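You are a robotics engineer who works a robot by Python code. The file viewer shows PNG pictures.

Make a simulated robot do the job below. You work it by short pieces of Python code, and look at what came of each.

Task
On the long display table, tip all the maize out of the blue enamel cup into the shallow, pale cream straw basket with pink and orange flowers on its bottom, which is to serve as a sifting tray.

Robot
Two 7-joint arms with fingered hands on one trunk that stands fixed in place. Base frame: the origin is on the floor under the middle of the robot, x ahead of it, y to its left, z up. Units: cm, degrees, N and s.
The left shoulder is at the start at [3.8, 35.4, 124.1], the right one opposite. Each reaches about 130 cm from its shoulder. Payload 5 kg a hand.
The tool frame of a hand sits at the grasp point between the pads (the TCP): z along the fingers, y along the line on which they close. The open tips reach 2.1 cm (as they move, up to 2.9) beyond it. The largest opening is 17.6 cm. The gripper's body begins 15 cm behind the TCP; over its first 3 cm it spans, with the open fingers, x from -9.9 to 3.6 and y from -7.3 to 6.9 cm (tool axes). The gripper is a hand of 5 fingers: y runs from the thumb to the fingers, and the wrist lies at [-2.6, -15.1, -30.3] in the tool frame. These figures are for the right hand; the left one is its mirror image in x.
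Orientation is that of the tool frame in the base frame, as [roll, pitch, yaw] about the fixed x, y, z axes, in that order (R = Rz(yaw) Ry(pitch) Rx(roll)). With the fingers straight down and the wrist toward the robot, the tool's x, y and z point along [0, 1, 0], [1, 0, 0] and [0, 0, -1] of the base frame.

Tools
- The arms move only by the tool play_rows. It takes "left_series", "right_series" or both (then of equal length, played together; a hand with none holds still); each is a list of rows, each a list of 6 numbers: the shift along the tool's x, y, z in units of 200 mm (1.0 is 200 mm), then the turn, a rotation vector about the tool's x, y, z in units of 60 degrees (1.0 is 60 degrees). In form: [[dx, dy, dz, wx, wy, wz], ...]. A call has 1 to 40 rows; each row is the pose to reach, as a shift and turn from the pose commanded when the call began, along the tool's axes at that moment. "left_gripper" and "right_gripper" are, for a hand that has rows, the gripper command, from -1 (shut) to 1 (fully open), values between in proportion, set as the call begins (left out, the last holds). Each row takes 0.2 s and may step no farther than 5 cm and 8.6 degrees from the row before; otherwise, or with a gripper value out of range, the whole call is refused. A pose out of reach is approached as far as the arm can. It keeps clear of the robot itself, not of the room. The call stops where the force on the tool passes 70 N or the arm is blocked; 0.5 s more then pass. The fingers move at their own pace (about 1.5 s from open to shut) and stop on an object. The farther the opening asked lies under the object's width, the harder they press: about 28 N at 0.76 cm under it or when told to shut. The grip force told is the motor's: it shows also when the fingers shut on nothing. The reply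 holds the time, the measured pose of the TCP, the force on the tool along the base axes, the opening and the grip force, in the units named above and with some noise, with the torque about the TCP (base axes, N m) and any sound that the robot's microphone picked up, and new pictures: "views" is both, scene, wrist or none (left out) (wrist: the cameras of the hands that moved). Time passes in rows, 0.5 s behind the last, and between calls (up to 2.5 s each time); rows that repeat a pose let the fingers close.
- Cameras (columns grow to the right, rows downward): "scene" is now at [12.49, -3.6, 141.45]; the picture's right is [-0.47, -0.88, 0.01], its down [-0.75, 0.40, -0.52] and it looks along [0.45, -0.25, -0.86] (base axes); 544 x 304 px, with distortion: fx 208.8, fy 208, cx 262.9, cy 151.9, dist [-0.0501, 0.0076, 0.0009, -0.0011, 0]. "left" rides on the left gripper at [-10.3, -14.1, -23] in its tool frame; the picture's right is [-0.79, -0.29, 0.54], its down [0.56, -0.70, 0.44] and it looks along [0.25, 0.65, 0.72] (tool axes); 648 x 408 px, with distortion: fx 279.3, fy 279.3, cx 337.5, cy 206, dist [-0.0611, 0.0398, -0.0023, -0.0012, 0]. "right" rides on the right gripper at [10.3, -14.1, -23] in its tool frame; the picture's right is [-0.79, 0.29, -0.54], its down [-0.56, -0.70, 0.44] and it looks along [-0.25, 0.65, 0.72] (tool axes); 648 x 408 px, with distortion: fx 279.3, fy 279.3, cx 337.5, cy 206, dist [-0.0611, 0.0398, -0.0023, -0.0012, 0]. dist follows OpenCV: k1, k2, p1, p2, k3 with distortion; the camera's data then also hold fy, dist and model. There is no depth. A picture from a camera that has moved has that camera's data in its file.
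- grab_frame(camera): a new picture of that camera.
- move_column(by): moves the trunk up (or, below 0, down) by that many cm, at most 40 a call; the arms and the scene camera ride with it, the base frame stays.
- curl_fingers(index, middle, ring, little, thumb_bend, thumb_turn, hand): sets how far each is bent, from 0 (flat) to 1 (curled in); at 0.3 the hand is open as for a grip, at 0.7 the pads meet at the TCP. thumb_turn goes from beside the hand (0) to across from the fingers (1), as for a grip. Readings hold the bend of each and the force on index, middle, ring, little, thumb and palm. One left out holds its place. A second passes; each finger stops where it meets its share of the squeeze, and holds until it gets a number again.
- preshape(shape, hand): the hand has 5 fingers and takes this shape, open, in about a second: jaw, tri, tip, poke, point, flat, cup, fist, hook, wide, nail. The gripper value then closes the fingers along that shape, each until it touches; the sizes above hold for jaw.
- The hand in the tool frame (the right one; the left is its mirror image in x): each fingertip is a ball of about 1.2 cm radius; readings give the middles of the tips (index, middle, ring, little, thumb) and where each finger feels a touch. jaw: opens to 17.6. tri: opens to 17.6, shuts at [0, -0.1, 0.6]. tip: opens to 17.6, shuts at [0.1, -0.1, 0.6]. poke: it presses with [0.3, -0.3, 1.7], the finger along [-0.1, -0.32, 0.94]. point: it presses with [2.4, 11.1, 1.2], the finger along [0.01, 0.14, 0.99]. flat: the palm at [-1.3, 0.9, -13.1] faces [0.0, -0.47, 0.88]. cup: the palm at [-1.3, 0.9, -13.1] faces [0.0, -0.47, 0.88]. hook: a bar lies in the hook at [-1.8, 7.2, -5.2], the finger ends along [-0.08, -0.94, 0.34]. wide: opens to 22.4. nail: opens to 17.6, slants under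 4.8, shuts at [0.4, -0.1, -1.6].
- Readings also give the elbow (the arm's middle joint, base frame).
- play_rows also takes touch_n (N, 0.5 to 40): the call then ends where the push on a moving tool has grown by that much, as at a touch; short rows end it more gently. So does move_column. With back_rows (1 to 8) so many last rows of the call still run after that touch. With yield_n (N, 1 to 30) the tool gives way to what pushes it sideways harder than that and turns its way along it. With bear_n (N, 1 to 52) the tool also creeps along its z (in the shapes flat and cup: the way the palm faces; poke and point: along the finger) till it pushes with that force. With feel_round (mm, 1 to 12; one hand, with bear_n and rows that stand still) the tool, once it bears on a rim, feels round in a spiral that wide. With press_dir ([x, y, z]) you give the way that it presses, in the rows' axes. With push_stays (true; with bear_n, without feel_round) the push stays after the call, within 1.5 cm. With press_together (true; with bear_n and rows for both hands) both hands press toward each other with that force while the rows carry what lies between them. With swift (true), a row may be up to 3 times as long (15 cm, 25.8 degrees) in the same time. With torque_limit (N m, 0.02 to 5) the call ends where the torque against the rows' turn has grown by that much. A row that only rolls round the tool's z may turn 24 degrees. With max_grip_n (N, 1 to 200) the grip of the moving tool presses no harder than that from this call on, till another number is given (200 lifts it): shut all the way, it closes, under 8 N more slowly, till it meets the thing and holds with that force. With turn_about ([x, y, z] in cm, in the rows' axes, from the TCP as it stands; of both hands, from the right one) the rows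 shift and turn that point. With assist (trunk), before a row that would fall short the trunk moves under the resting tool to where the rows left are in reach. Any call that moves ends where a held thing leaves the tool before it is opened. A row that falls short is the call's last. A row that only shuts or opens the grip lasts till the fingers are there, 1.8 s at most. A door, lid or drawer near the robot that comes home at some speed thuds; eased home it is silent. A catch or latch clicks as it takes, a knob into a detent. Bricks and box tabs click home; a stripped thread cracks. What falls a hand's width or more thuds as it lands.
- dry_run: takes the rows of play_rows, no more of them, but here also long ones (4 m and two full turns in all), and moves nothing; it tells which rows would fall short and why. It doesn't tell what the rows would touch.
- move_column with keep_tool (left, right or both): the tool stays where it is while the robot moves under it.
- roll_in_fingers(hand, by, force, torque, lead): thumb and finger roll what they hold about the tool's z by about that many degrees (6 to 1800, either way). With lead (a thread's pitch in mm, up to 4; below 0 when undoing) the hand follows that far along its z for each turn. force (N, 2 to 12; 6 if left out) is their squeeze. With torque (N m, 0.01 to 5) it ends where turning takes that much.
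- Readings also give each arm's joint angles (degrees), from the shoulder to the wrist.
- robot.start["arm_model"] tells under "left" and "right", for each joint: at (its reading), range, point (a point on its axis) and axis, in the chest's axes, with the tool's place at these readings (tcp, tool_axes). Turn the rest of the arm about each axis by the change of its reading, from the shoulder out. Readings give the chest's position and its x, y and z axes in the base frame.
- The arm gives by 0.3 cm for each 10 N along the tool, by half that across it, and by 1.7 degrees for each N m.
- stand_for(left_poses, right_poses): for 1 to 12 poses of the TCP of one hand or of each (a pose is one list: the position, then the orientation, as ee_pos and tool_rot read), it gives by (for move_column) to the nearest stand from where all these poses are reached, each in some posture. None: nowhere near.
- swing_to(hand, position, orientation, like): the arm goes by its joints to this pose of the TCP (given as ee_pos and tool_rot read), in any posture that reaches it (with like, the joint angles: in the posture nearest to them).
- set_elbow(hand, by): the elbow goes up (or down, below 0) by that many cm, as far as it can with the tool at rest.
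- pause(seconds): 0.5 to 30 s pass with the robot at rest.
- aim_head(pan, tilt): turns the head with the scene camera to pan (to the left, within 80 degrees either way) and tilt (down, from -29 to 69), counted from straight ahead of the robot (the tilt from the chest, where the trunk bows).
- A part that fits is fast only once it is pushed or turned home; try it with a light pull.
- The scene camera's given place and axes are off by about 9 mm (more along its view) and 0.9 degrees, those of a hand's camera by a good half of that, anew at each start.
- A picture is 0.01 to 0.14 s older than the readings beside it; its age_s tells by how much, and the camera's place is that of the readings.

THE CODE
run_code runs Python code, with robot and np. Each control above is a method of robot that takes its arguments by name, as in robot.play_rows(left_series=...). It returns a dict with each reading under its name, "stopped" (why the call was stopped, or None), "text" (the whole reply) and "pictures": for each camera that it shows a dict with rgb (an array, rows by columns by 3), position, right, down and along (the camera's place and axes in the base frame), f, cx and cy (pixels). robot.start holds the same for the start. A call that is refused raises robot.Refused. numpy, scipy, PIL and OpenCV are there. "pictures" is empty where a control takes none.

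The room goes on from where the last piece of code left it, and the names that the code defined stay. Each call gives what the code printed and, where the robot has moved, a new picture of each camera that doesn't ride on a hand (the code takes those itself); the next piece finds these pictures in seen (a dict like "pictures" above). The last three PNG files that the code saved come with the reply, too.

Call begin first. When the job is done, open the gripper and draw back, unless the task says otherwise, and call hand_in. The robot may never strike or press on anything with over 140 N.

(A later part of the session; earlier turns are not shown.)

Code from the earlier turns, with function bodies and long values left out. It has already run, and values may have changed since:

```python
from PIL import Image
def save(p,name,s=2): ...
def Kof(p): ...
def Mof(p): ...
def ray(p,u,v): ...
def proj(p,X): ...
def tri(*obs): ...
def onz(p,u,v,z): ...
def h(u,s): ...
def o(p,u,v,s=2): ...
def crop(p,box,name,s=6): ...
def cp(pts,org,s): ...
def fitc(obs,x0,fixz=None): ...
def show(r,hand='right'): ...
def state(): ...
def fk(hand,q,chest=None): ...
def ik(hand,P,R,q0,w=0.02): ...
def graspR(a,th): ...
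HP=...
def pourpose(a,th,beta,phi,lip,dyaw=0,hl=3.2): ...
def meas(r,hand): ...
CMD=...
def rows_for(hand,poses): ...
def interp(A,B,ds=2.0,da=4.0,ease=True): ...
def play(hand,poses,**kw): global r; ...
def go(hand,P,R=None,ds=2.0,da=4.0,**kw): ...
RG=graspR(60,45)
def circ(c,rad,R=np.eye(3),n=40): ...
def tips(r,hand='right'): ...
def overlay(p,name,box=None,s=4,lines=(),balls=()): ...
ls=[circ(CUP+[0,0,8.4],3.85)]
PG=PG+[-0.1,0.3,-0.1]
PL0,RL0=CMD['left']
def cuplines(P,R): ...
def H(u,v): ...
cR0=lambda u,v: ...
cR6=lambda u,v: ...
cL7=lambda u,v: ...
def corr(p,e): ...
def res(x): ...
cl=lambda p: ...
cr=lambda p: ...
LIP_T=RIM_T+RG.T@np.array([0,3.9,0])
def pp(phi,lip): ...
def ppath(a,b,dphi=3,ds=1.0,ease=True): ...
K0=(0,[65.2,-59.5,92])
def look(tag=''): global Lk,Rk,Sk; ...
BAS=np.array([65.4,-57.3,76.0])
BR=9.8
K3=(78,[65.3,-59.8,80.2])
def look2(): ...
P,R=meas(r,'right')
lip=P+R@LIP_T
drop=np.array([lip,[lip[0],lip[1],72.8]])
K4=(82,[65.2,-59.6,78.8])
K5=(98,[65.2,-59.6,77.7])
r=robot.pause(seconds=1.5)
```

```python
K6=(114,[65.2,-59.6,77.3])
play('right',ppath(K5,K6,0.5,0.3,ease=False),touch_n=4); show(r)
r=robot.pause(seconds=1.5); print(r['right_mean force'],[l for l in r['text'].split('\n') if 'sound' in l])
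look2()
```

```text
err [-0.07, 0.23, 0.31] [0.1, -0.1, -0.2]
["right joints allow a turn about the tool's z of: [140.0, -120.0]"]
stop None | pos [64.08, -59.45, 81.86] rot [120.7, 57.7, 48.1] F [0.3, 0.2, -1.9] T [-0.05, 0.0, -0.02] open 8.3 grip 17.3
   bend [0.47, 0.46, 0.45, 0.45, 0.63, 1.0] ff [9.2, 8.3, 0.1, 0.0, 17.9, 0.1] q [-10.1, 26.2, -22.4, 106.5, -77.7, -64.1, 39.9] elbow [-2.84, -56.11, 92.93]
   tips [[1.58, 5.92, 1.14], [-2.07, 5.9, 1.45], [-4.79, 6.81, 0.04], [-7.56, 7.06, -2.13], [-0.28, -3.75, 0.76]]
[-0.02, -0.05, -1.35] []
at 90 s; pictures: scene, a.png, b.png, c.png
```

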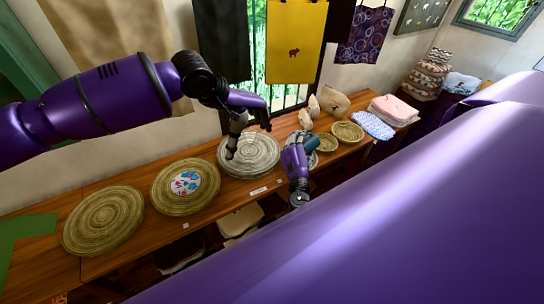

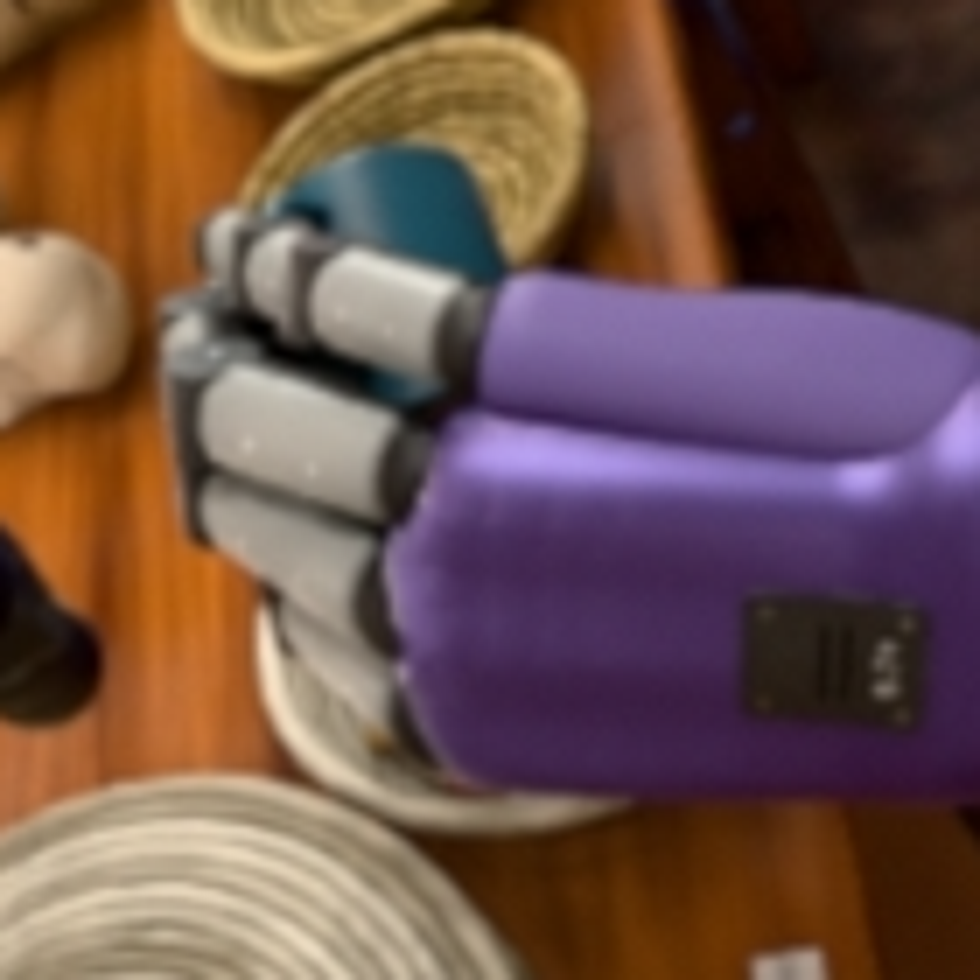

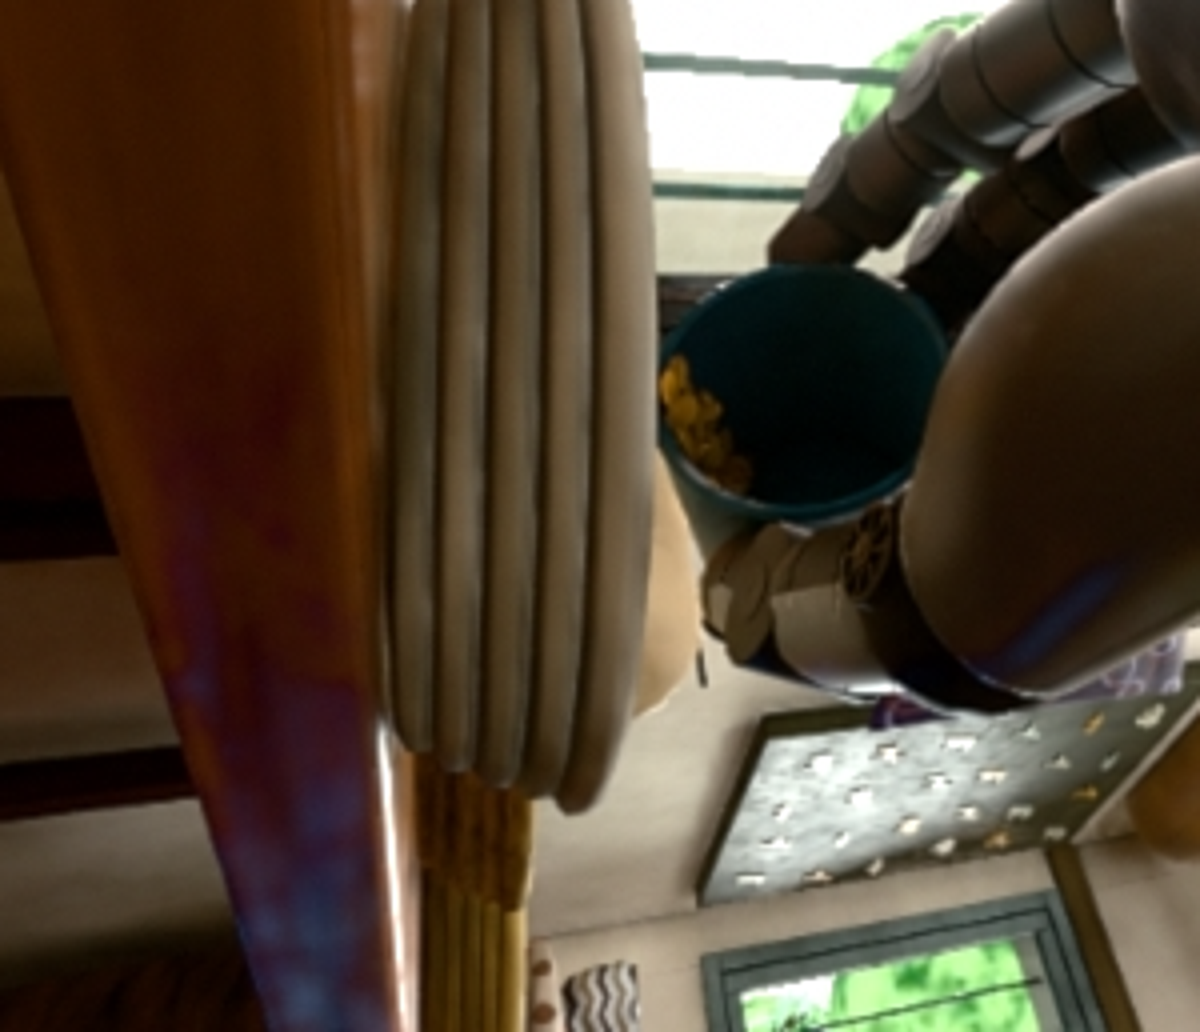

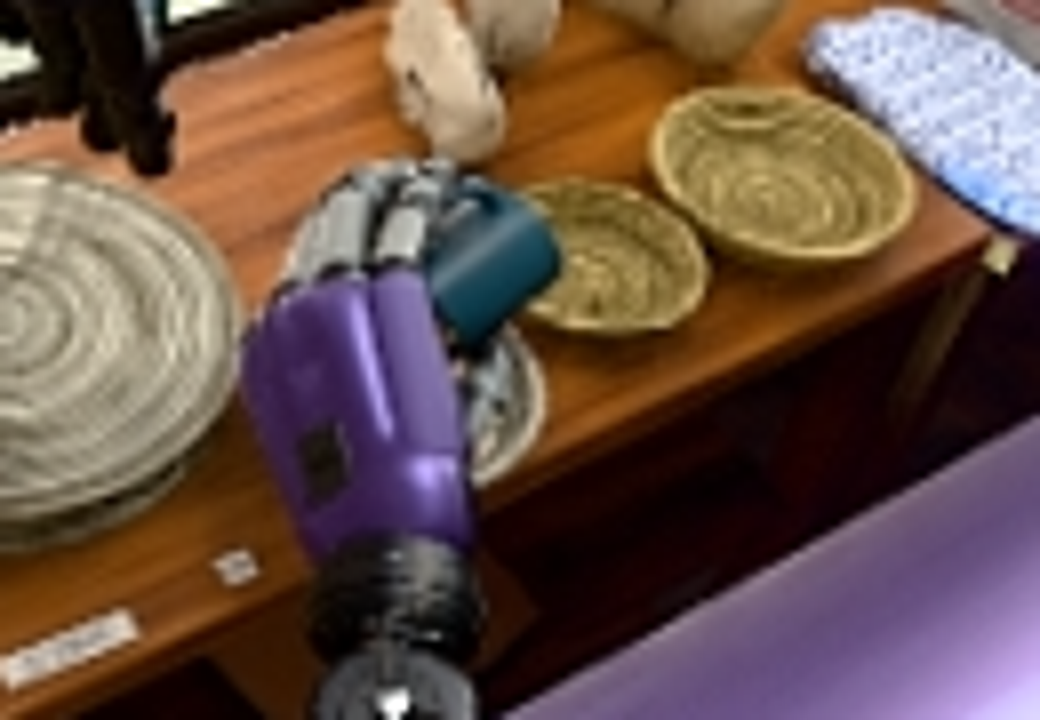

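```python
def rimdist(X):
    d=np.hypot(X[0]-BAS[0],X[1]-BAS[1]); return np.hypot(d-9.1,X[2]-75.6)-0.8
for f,z in [(114,77.3),(124,77.5),(132,77.8),(140,78.5),(150,80)]:
    P,R=pp(f,[65.2,-59.6,z])
    print(f,[ (np.round(P+R@np.array(c),1).tolist(),round(rimdist(P+R@np.array(c))-rad,1)) for c,rad in [((0,-5.8,-2.5),1.4),((0.5,-6.5,-7),1.7),((1,-6,-11),2.8)]],P+R@np.array(HP['cam']))
K7=(132,[65.2,-59.6,77.8])
play('right',ppath(K6,K7,0.6,0.3,ease=False),touch_n=3); show(r)
r=robot.pause(seconds=1.5); print(r['right_mean force'],[l for l in r['text'].split('\n') if 'sound' in l])
look2()
```

```text
114 [([58.2, -58.6, 79.6], np.float64(2.2)), ([56.2, -54.5, 80.1], np.float64(2.0)), ([55.4, -50.7, 81.0], np.float64(2.5))] [ 47.45 -37.87  72.64]
124 [([58.2, -58.2, 79.6], np.float64(2.2)), ([56.2, -54.1, 79.3], np.float64(1.3)), ([55.4, -50.2, 79.5], np.float64(1.5))] [ 47.45 -39.01  69.13]
132 [([58.2, -58.0, 79.7], np.float64(2.3)), ([56.2, -53.9, 78.9], np.float64(0.8)), ([55.4, -50.0, 78.5], np.float64(0.8))] [ 47.45 -40.38  66.65]
140 [([58.2, -57.7, 80.1], np.float64(2.7)), ([56.2, -53.8, 78.8], np.float64(0.7)), ([55.4, -50.0, 77.9], np.float64(0.4))] [ 47.45 -42.12  64.78]
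150 [([58.2, -57.5, 81.3], np.float64(3.8)), ([56.2, -53.9, 79.3], np.float64(1.2)), ([55.4, -50.2, 77.7], np.float64(0.2))] [ 47.45 -44.76  63.46]
err [0.1, 0.1, 0.07] [0.2, 0.1, 0.0]
["right joints allow a turn about the tool's z of: [120.0, -210.0]"]
stop None | pos [64.25, -58.26, 81.94] rot [87.7, 68.2, 18.6] F [-0.4, 1.5, -0.8] T [0.02, 0.01, -0.04] open 8.3 grip 17.5
   bend [0.47, 0.46, 0.45, 0.45, 0.63, 1.0] ff [9.3, 8.6, 0.0, 0.0, 17.9, 0.0] q [-7.3, 25.7, -27.9, 96.9, -92.7, -68.0, 38.1] elbow [-1.1, -55.24, 92.52]
   tips [[1.58, 5.92, 1.14], [-2.07, 5.9, 1.45], [-4.79, 6.81, 0.04], [-7.56, 7.06, -2.13], [-0.28, -3.75, 0.76]]
[-0.1, 0.08, -0.99] []
at 98 s; pictures: scene, a.png, b.png, c.png
```

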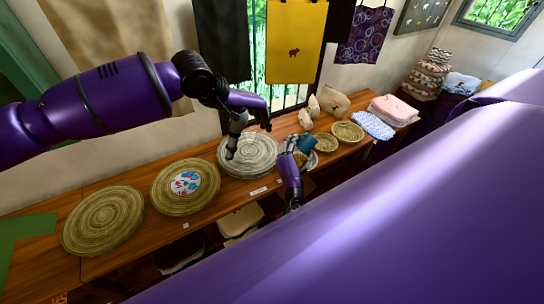

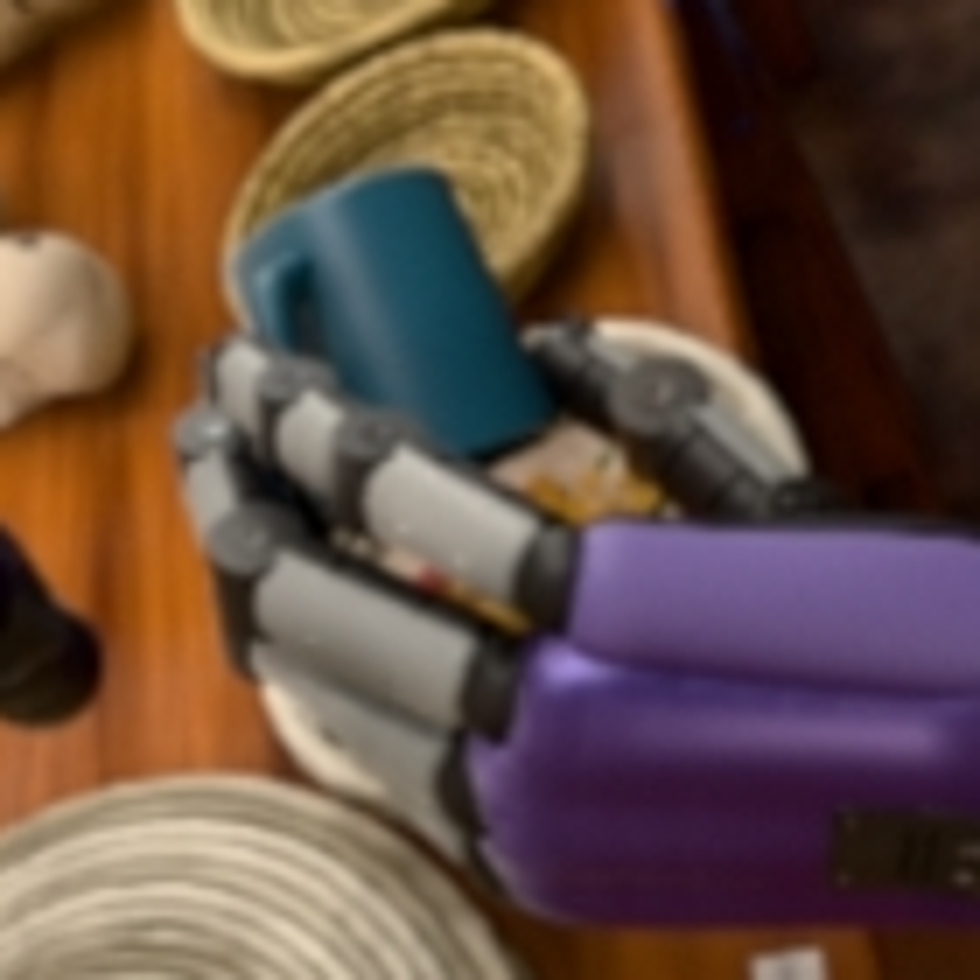

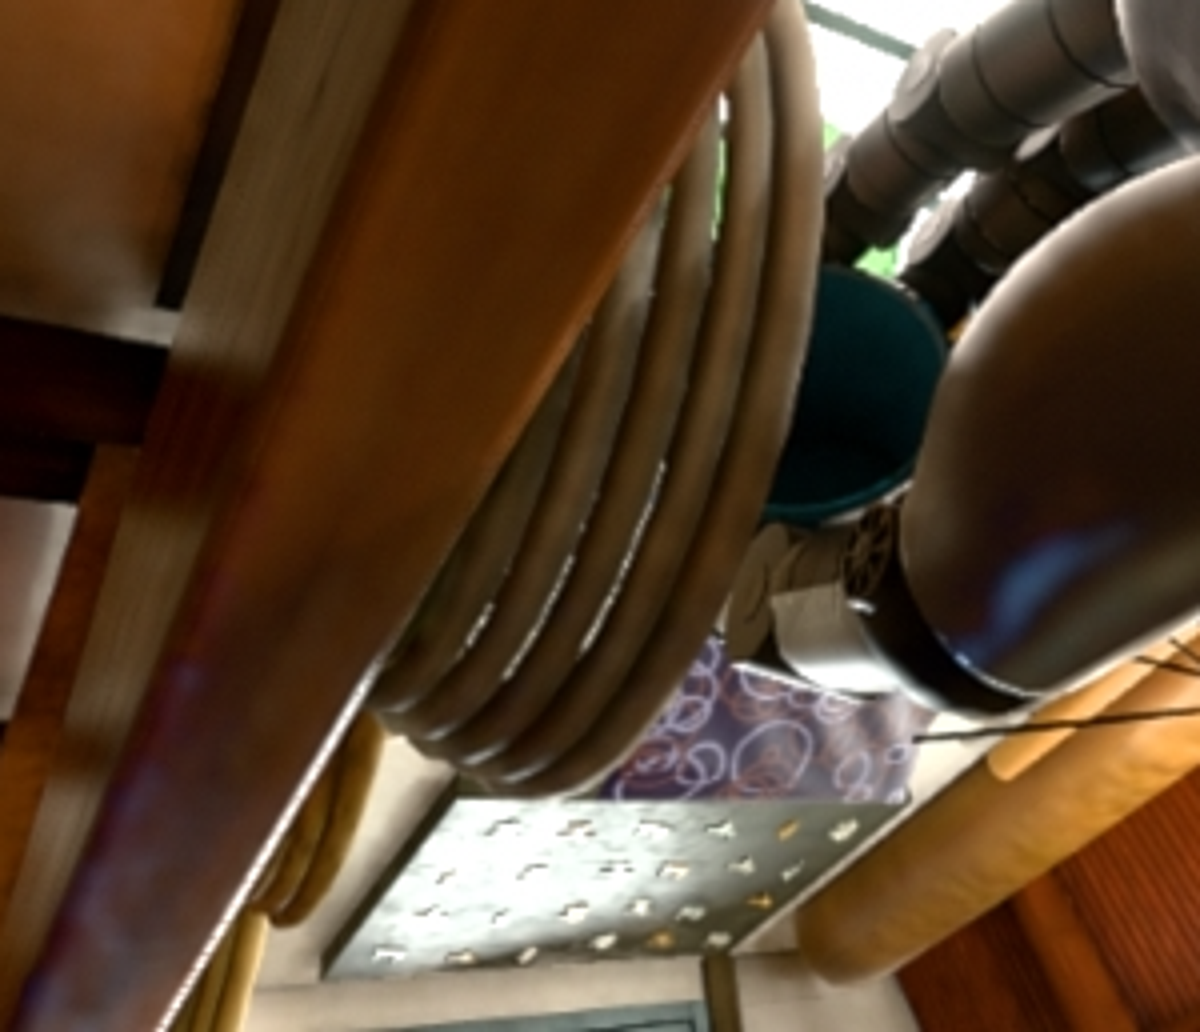

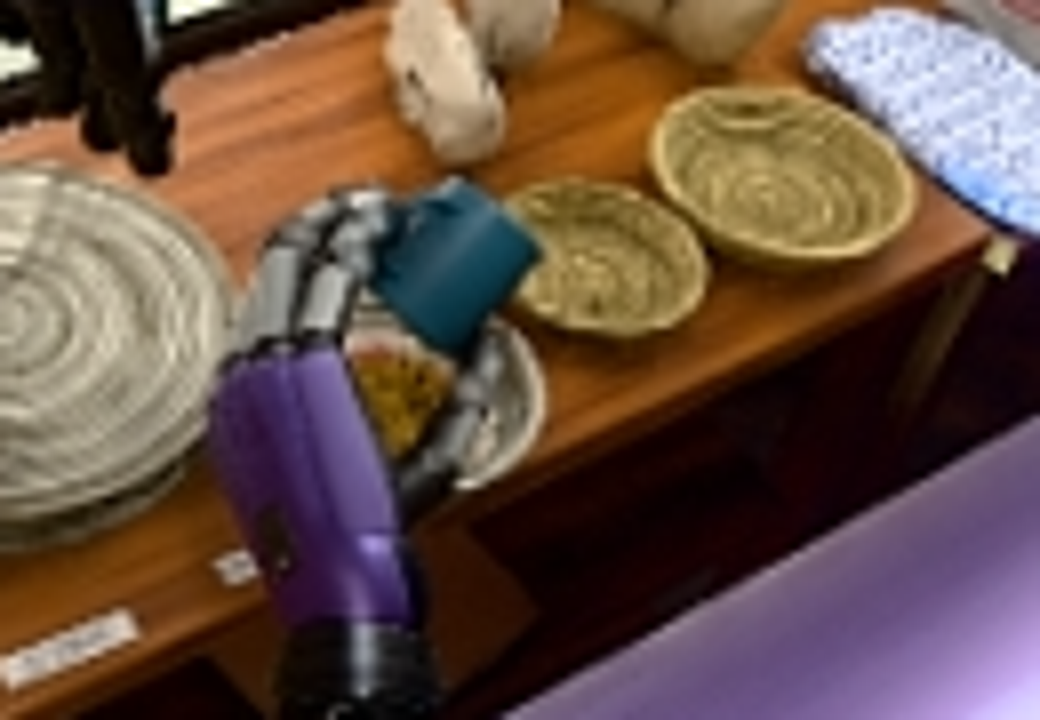

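```python
K8=(142,[65.2,-59.4,79.8]); K9=(112,[65.2,-59.4,80.0])
play('right',ppath(K7,K8,1.0,0.3),touch_n=3); show(r)
r=robot.pause(seconds=1.5); print(r['right_mean force'])
if not r['stopped']:
    play('right',ppath(K8,K9,2.5,0.5)); show(r)
    r=robot.pause(seconds=1.0); print(r['right_mean force'])
look2()
im=Rk['rgb'][205:295,280:380].astype(float); im=(255*(im/255)**0.55).astype(np.uint8)
Image.fromarray(im).resize((900,810),Image.BICUBIC).save('a.png')
```

```text
err [-0.05, 0.21, 0.24] [0.3, -0.1, -0.1]
["right joints allow a turn about the tool's z of: [110.0, -220.0]"]
stop None | pos [64.1, -57.26, 83.83] rot [60.5, 69.0, -6.9] F [0.8, 1.1, -2.1] T [0.05, 0.0, -0.01] open 8.3 grip 18.2
   bend [0.47, 0.46, 0.45, 0.45, 0.63, 1.0] ff [9.3, 8.4, 0.0, 0.0, 17.7, 0.0] q [-6.0, 26.0, -30.0, 93.5, -99.4, -70.2, 34.8] elbow [0.26, -55.65, 92.51]
   tips [[1.58, 5.92, 1.14], [-2.07, 5.9, 1.45], [-4.79, 6.81, 0.04], [-7.56, 7.06, -2.13], [-0.28, -3.75, 0.76]]
[-0.02, 0.03, -0.78]
err [0.03, 0.13, 0.15] [-0.3, -0.2, -0.2]
["right joints allow a turn about the tool's z of: [150.0, -120.0]"]
stop None | pos [64.18, -59.5, 84.39] rot [122.5, 56.5, 49.6] F [0.9, -0.4, -1.2] T [0.03, 0.01, -0.01] open 8.3 grip 17.9
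   bend [0.47, 0.47, 0.45, 0.45, 0.63, 1.0] ff [9.3, 8.4, 0.1, 0.0, 17.9, 0.1] q [-10.6, 26.4, -20.8, 110.8, -74.3, -63.8, 36.3] elbow [-3.41, -56.46, 93.33]
   tips [[1.58, 5.92, 1.14], [-2.07, 5.9, 1.45], [-4.79, 6.81, 0.04], [-7.56, 7.06, -2.13], [-0.28, -3.75, 0.76]]
[-0.16, 0.12, -1.13]
at 108 s; pictures: scene, b.png, c.png, a.png
```

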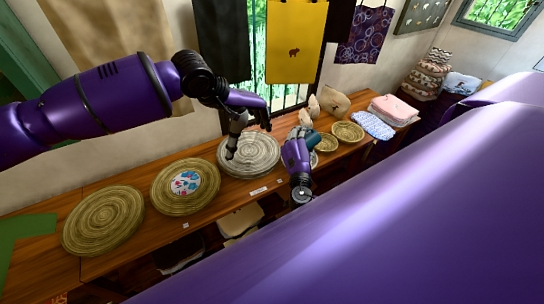

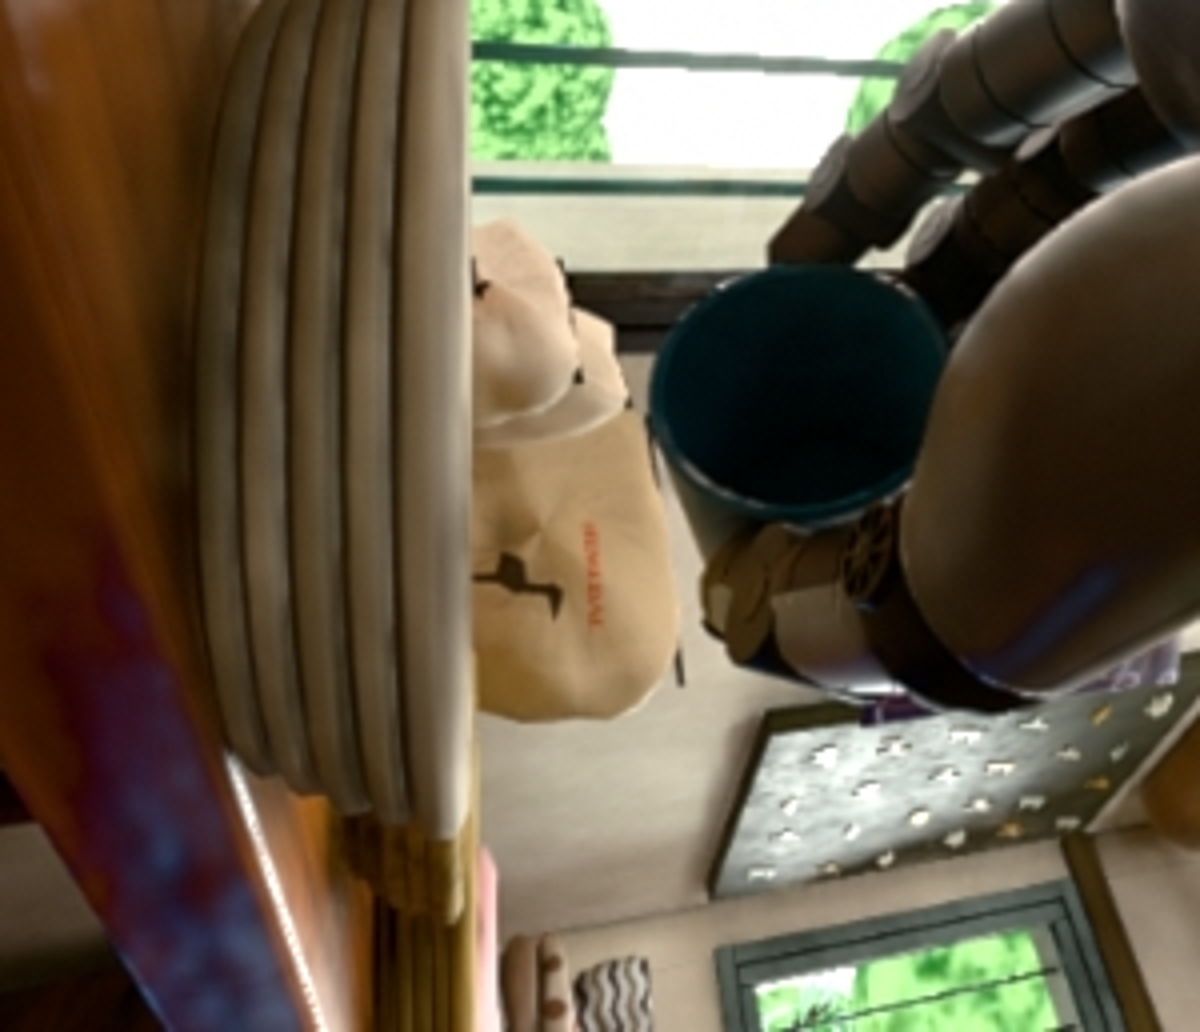

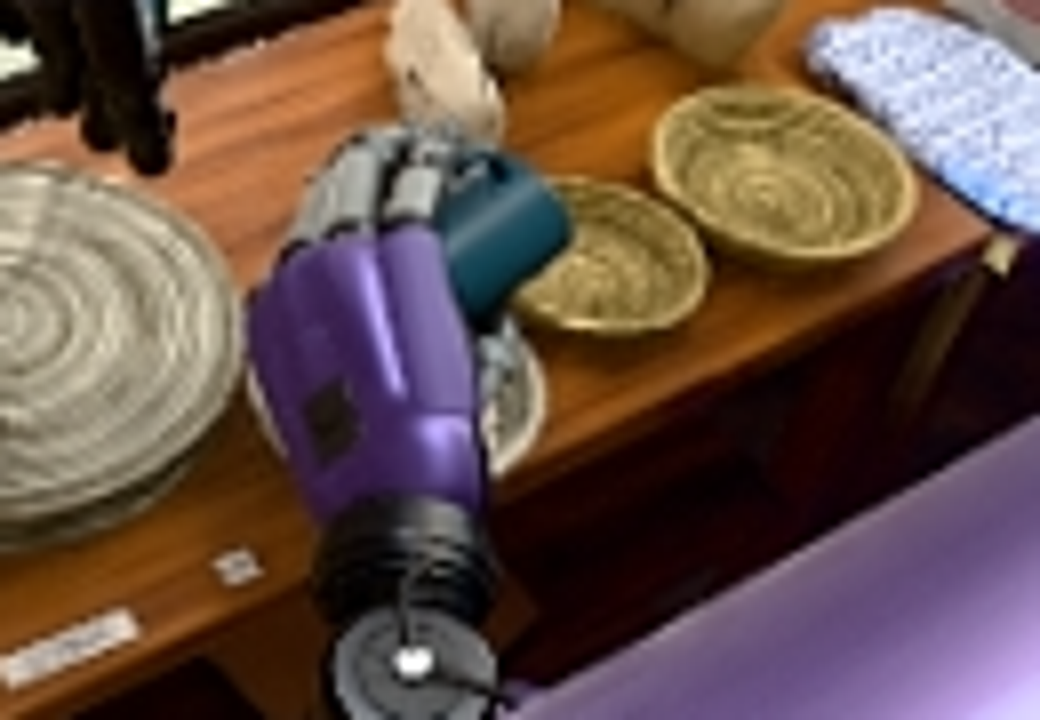

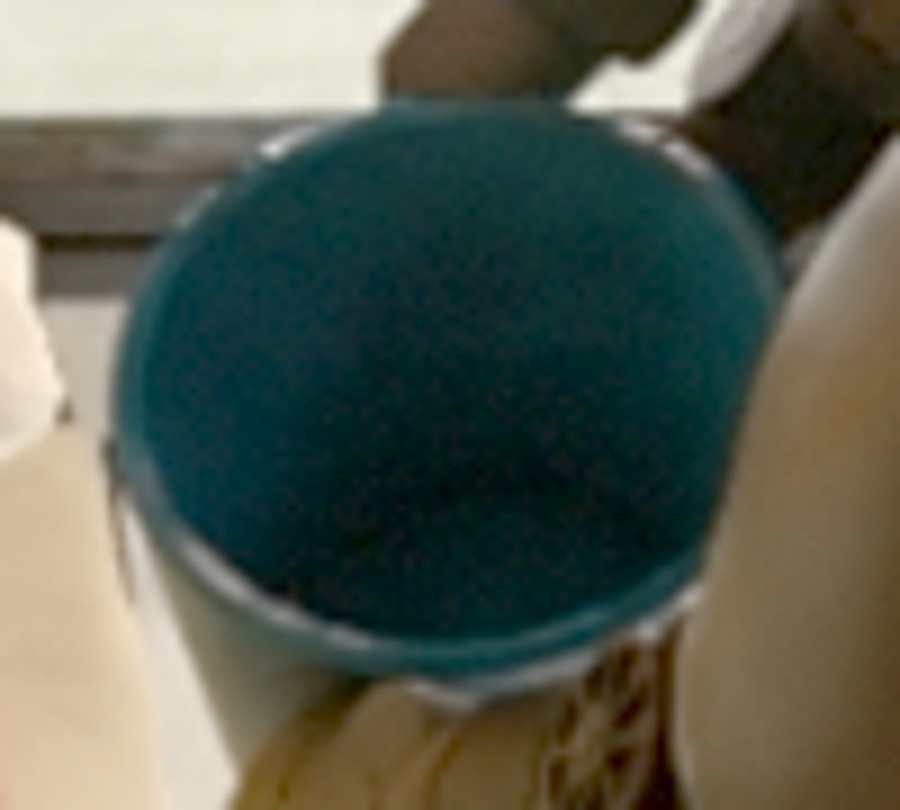

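```python
K10=(50,[65.2,-59.5,87.5])
play('right',ppath(K9,(100,[65.2,-59.5,82.5]),3,0.8)+ppath((100,[65.2,-59.5,82.5]),K10,3.5,1)); show(r)
look()
im=Lk['rgb'][95:240,320:460].astype(float); im=(255*(im/255)**0.65).astype(np.uint8)
Image.fromarray(im).resize((980,1015),Image.BICUBIC).save('a.png')
save(Rk,'b.png'); save(Lk,'c.png')
```

```text
err [-0.12, 0.16, 0.08] [0.0, -0.3, -0.1]
["right joints allow a turn about the tool's z of: [140.0, -60.0]"]
stop None | pos [64.03, -63.19, 89.37] rot [157.2, 0.7, 69.2] F [-0.5, -0.5, -0.7] T [0.13, -0.06, 0.07] open 8.3 grip 17.7
   bend [0.47, 0.47, 0.45, 0.45, 0.63, 1.0] ff [9.3, 8.2, 0.0, 0.0, 17.7, 0.0] q [-15.7, 35.9, 11.2, 128.3, 4.3, -60.5, 38.8] elbow [-5.61, -65.13, 98.75]
   tips [[1.58, 5.92, 1.14], [-2.07, 5.9, 1.45], [-4.79, 6.81, 0.04], [-7.56, 7.06, -2.13], [-0.28, -3.75, 0.76]]
at 114 s; pictures: scene, a.png, b.png, c.png
```

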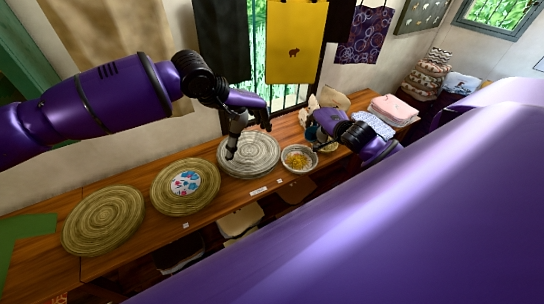

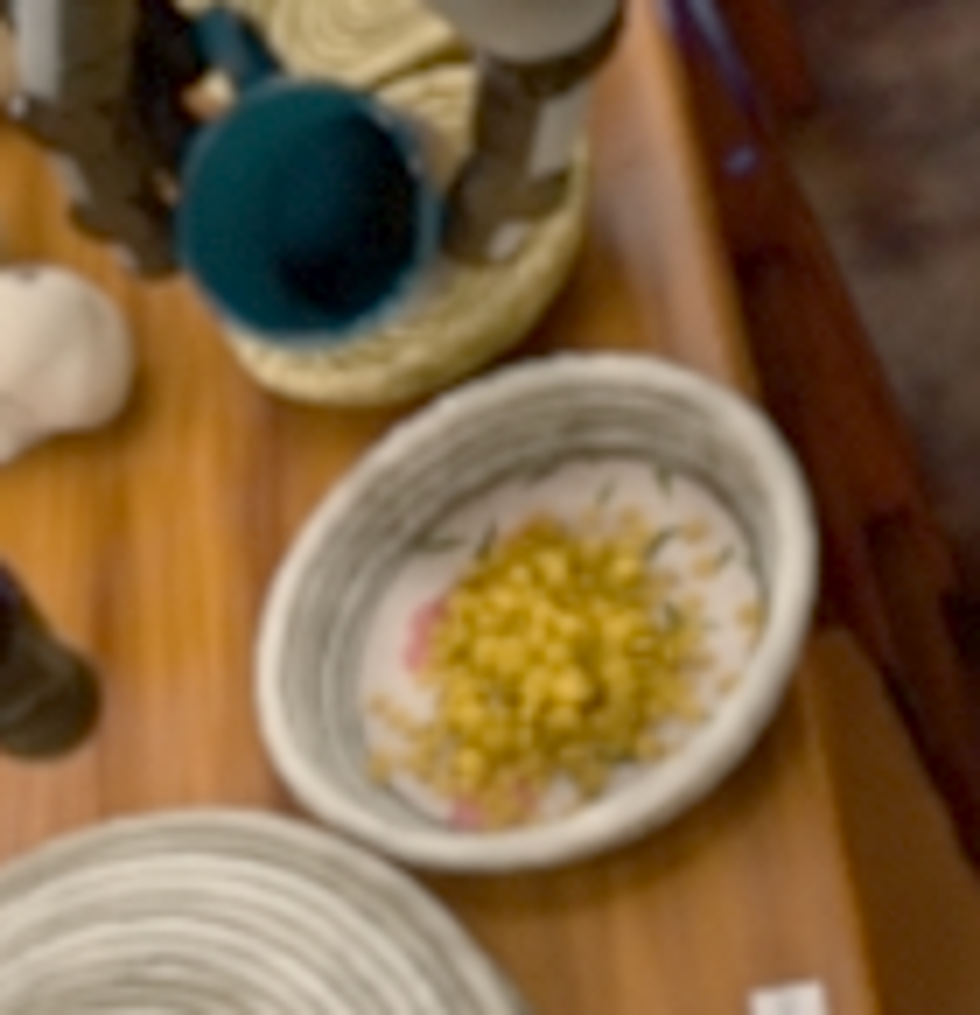

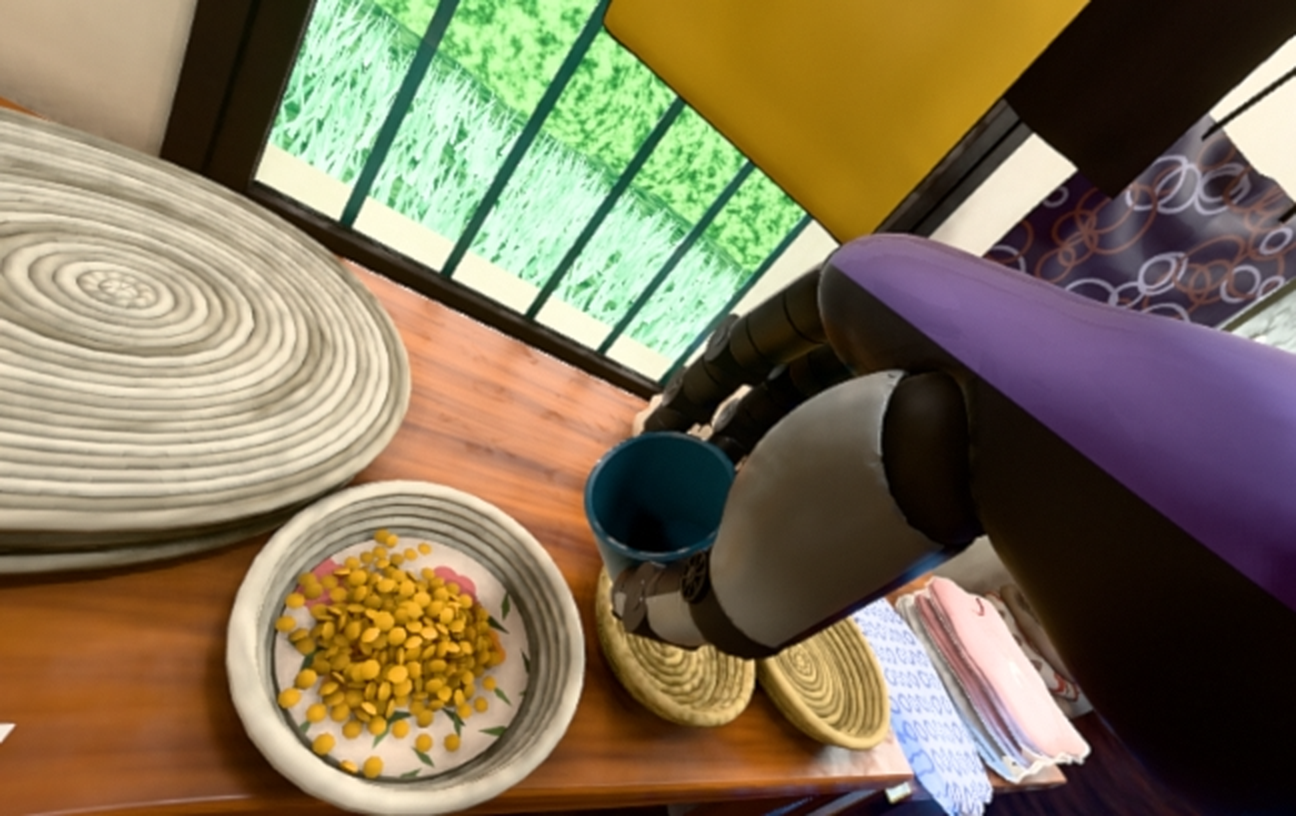

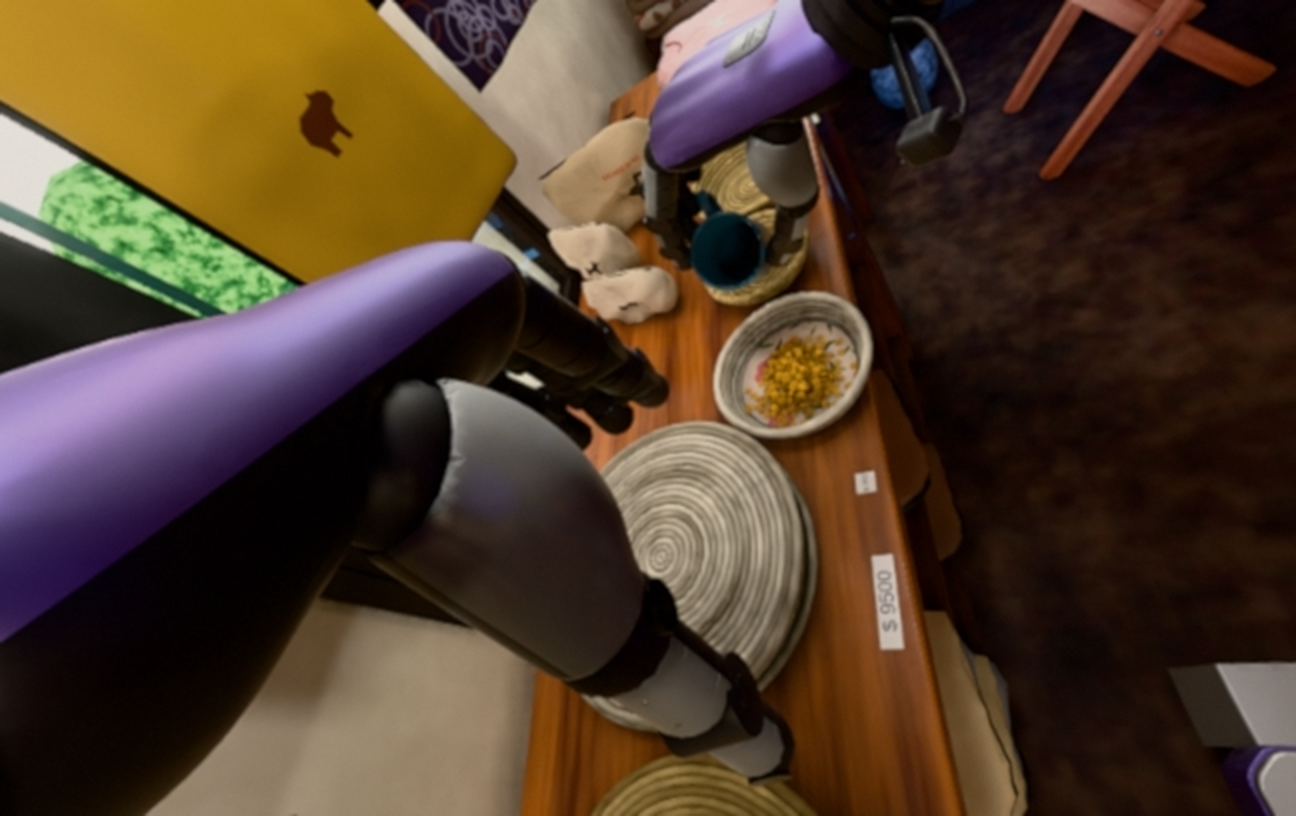

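```python
play('right',ppath(K10,K0,4,1.2)); show(r)
play('left',interp(CMD['left'],(PL0+[-3,0,1],RL0),2.5,4.5)); show(r,'left')
PD=PG+[-0.3,0.1,0]
go('right',PD+[0,0,10],RG,ds=2.2); show(r)
go('right',PD+[0,0,1.5],RG,ds=1.0,touch_n=3); show(r)
look()
overlay(Rk,'a.png',(220,150,420,360),5,ls)
overlay(Lk,'b.png',(420,160,630,380),5,ls)
```

```text
err [-0.07, 0.2, 0.31] [-0.3, 0.3, -0.2]
["right joints allow a turn about the tool's z of: [140.0, -190.0]"]
stop None | pos [64.08, -63.15, 90.51] rot [-179.9, -44.6, 59.7] F [-0.3, 0.6, -0.2] T [-0.07, 0.05, -0.01] open 8.3 grip 17.5
   bend [0.47, 0.47, 0.45, 0.45, 0.63, 1.0] ff [9.3, 8.6, 0.0, 0.0, 17.6, 0.0] q [-19.0, 40.3, 27.1, 111.5, 65.1, -50.4, 35.8] elbow [-7.29, -69.1, 102.13]
   tips [[1.58, 5.92, 1.14], [-2.07, 5.9, 1.45], [-4.79, 6.81, 0.04], [-7.56, 7.06, -2.13], [-0.28, -3.75, 0.76]]
err [-0.05, -0.01, 0.15] [-0.2, -0.1, 0.1]
["left joints allow a turn about the tool's z of: [240.0, -100.0]"]
stop None | pos [62.7, -8.57, 111.61] rot [179.9, 0.2, 90.1] F [-0.6, -0.1, -0.1] T [0.0, 0.06, -0.05] open 17.59 grip 0.0
   bend [0.3, 0.3, 0.3, 0.3, 0.3, 0.97] ff [0.0, 0.0, 0.0, 0.1, 0.0, 0.1] q [91.7, 9.3, -85.3, 112.2, 54.8, -101.3, 98.1] elbow [52.37, 39.83, 138.8]
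   tips [[-1.1, 9.98, 0.59], [1.9, 10.04, 0.69], [4.77, 10.07, -0.02], [7.48, 9.81, -3.19], [-0.02, -10.09, 0.42]]
err [-0.01, 0.12, 0.17] [0.2, -0.1, 0.3]
["right joints allow a turn about the tool's z of: [60.0, -330.0]"]
stop None | pos [61.57, -18.9, 89.67] rot [-180.0, -45.2, 60.3] F [0.2, 0.9, -1.5] T [0.05, 0.02, -0.02] open 8.3 grip 18.2
   bend [0.47, 0.47, 0.45, 0.45, 0.63, 1.0] ff [9.5, 8.5, 0.1, 0.1, 17.6, 0.1] q [-10.6, 12.7, -12.5, 135.1, 4.3, -64.1, 65.9] elbow [-3.93, -45.57, 89.5]
   tips [[1.58, 5.92, 1.14], [-2.07, 5.9, 1.45], [-4.79, 6.81, 0.04], [-7.56, 7.06, -2.13], [-0.28, -3.75, 0.76]]
err [0.05, 0.21, 0.21] [0.2, 0.0, -0.1]
["right joints allow a turn about the tool's z of: [50.0, -320.0]"]
stop None | pos [61.63, -18.81, 81.21] rot [-179.8, -45.2, 59.8] F [0.3, 0.2, -1.1] T [0.05, 0.0, 0.02] open 8.3 grip 18.0
   bend [0.47, 0.47, 0.45, 0.45, 0.63, 1.0] ff [9.4, 8.4, 0.1, 0.0, 17.6, 0.0] q [-14.5, 12.5, -12.9, 126.8, 2.8, -52.3, 65.8] elbow [-7.34, -45.63, 90.05]
   tips [[1.58, 5.92, 1.14], [-2.07, 5.9, 1.45], [-4.79, 6.81, 0.04], [-7.56, 7.06, -2.13], [-0.28, -3.75, 0.76]]
at 134 s; pictures: scene, a.png, b.png
```

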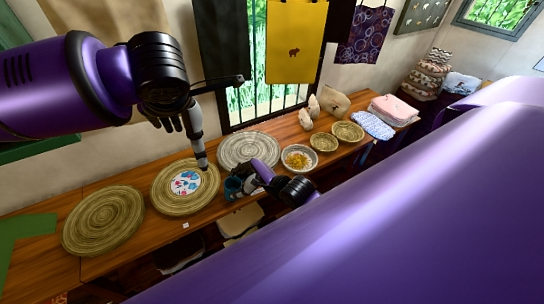

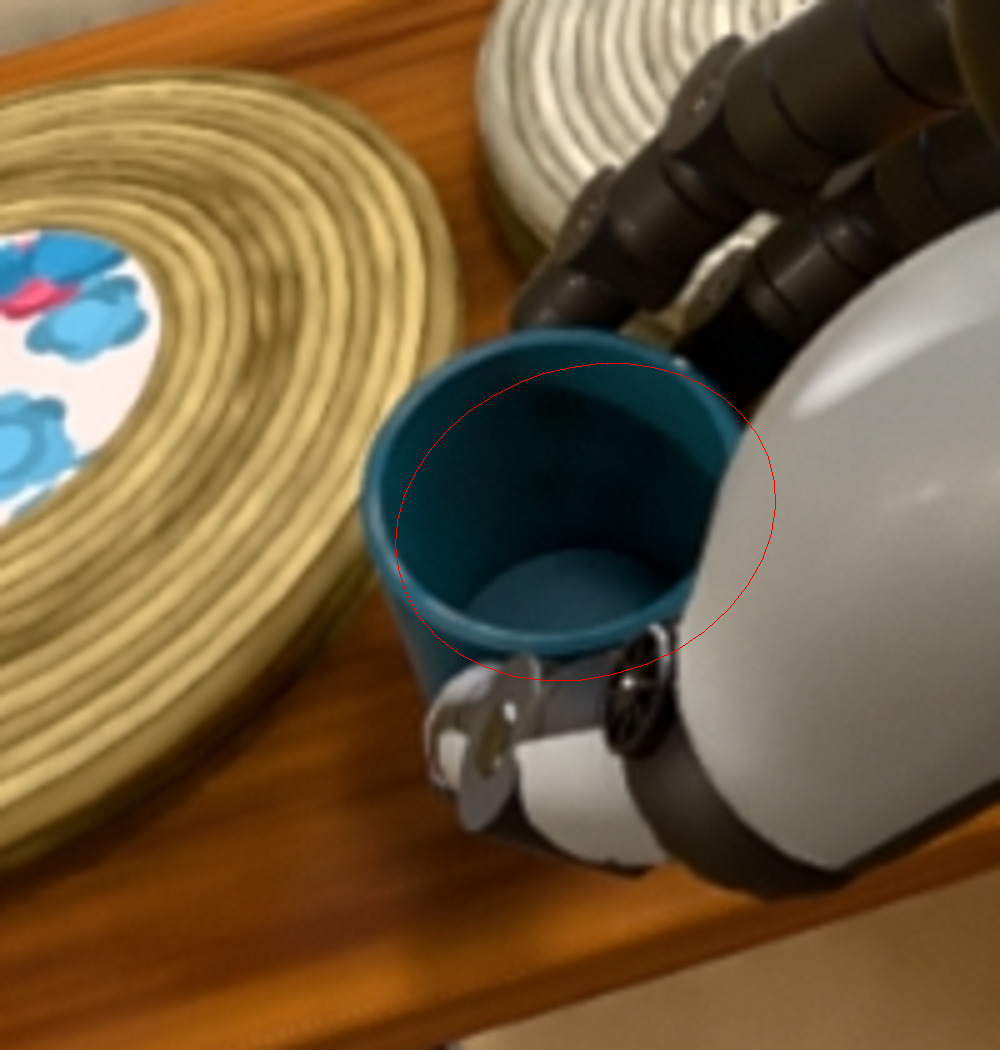

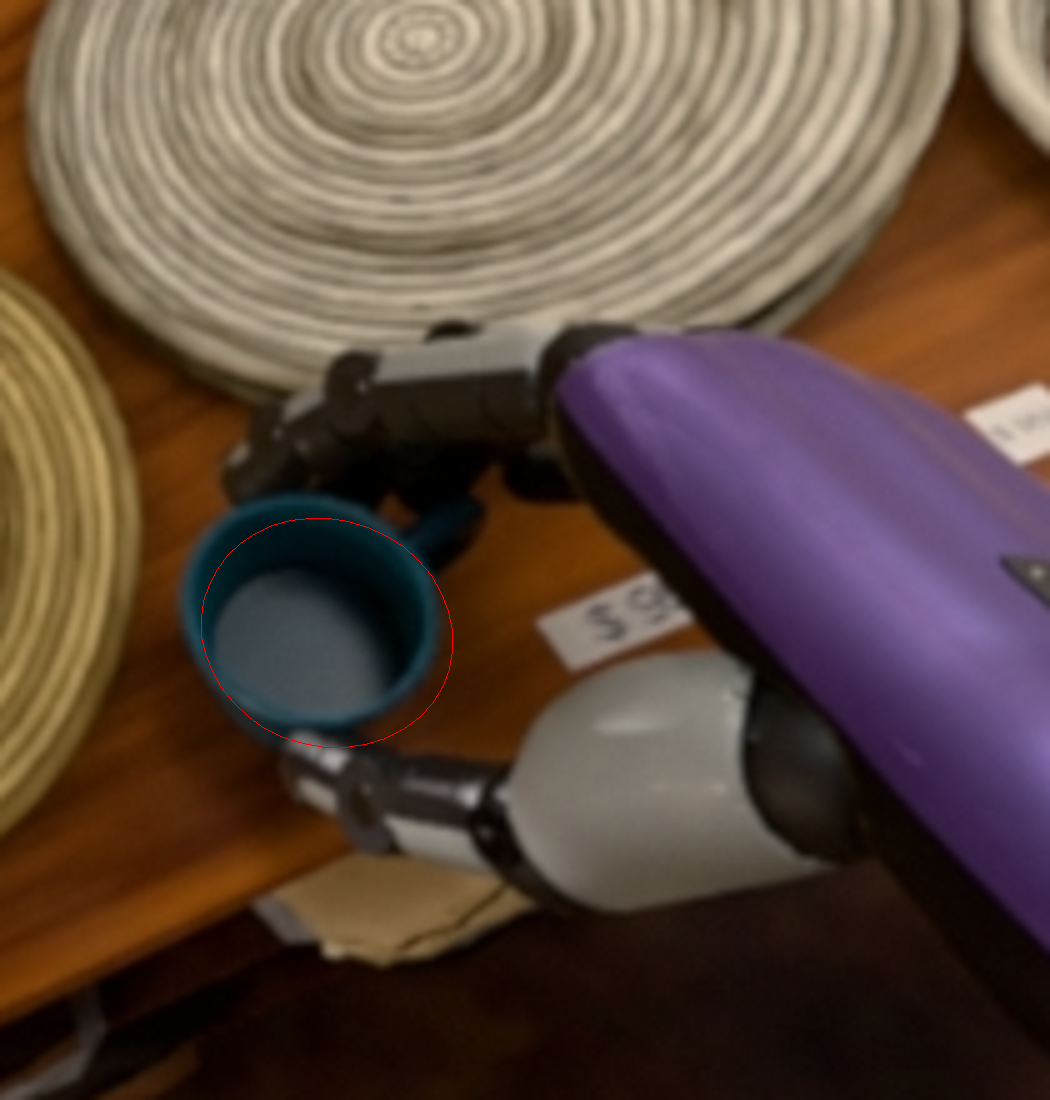

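```python
go('right',PD+[0,0,-0.6],RG,ds=0.15,touch_n=2.5); show(r)
r=robot.pause(seconds=1.0); print(r['right_mean force'],r['right_ee_pos'])
```

```text
STOPPED stopped in row 12 (right hand): the force on the tool changed by as much as was asked; the commanded pose now lies on the row's line, as far along as the tool got
stop stopped in row 12 (right hand): the force on the tool changed by as much as was asked; the commanded pose now lies on the row's line, as far along as the tool got | pos [61.63, -18.96, 80.45] rot [-179.8, -45.1, 59.7] F [-0.7, 0.2, -0.5] T [-0.01, 0.04, -0.01] open 8.3 grip 17.6
   bend [0.47, 0.47, 0.45, 0.45, 0.63, 1.0] ff [9.4, 8.7, 0.1, 0.1, 17.9, 0.1] q [-14.8, 12.3, -12.9, 126.1, 2.5, -51.3, 65.7] elbow [-7.37, -45.14, 90.21]
   tips [[1.58, 5.92, 1.14], [-2.07, 5.9, 1.45], [-4.79, 6.81, 0.04], [-7.56, 7.06, -2.13], [-0.28, -3.75, 0.76]]
[0.39, 0.03, -1.0] [61.66, -18.93, 80.43]
at 138 s; pictures: scene
```

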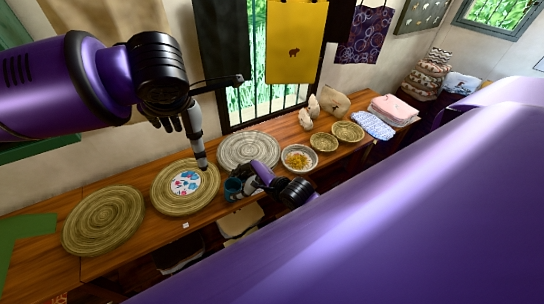

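```python
for i in range(7):
    P=CMD['right'][0]+[0,0,-0.2]
    play('right',[(P,RG)]*6)
    f=r.get('right_mean force'); print(P[2].round(2),r['right_ee_pos'],f,r['right_ft_torque'],r['right_finger forces'])
    if r['stopped'] or f[2]>0.8: break
look()
overlay(Rk,'a.png',(220,150,420,360),5)
overlay(Lk,'b.png',(420,160,630,380),5)
```

```text
err [-0.06, 0.16, 0.06] [0.0, -0.3, 0.3]
["right joints allow a turn about the tool's z of: [50.0, -320.0]"]
80.25 [61.57, -18.8, 80.31] [-0.2, 0.53, 2.31] [-0.02, 0.07, 0.0] [9.8, 8.4, 0.0, 0.1, 18.0, 0.0]
at 140 s; pictures: scene, a.png, b.png
```

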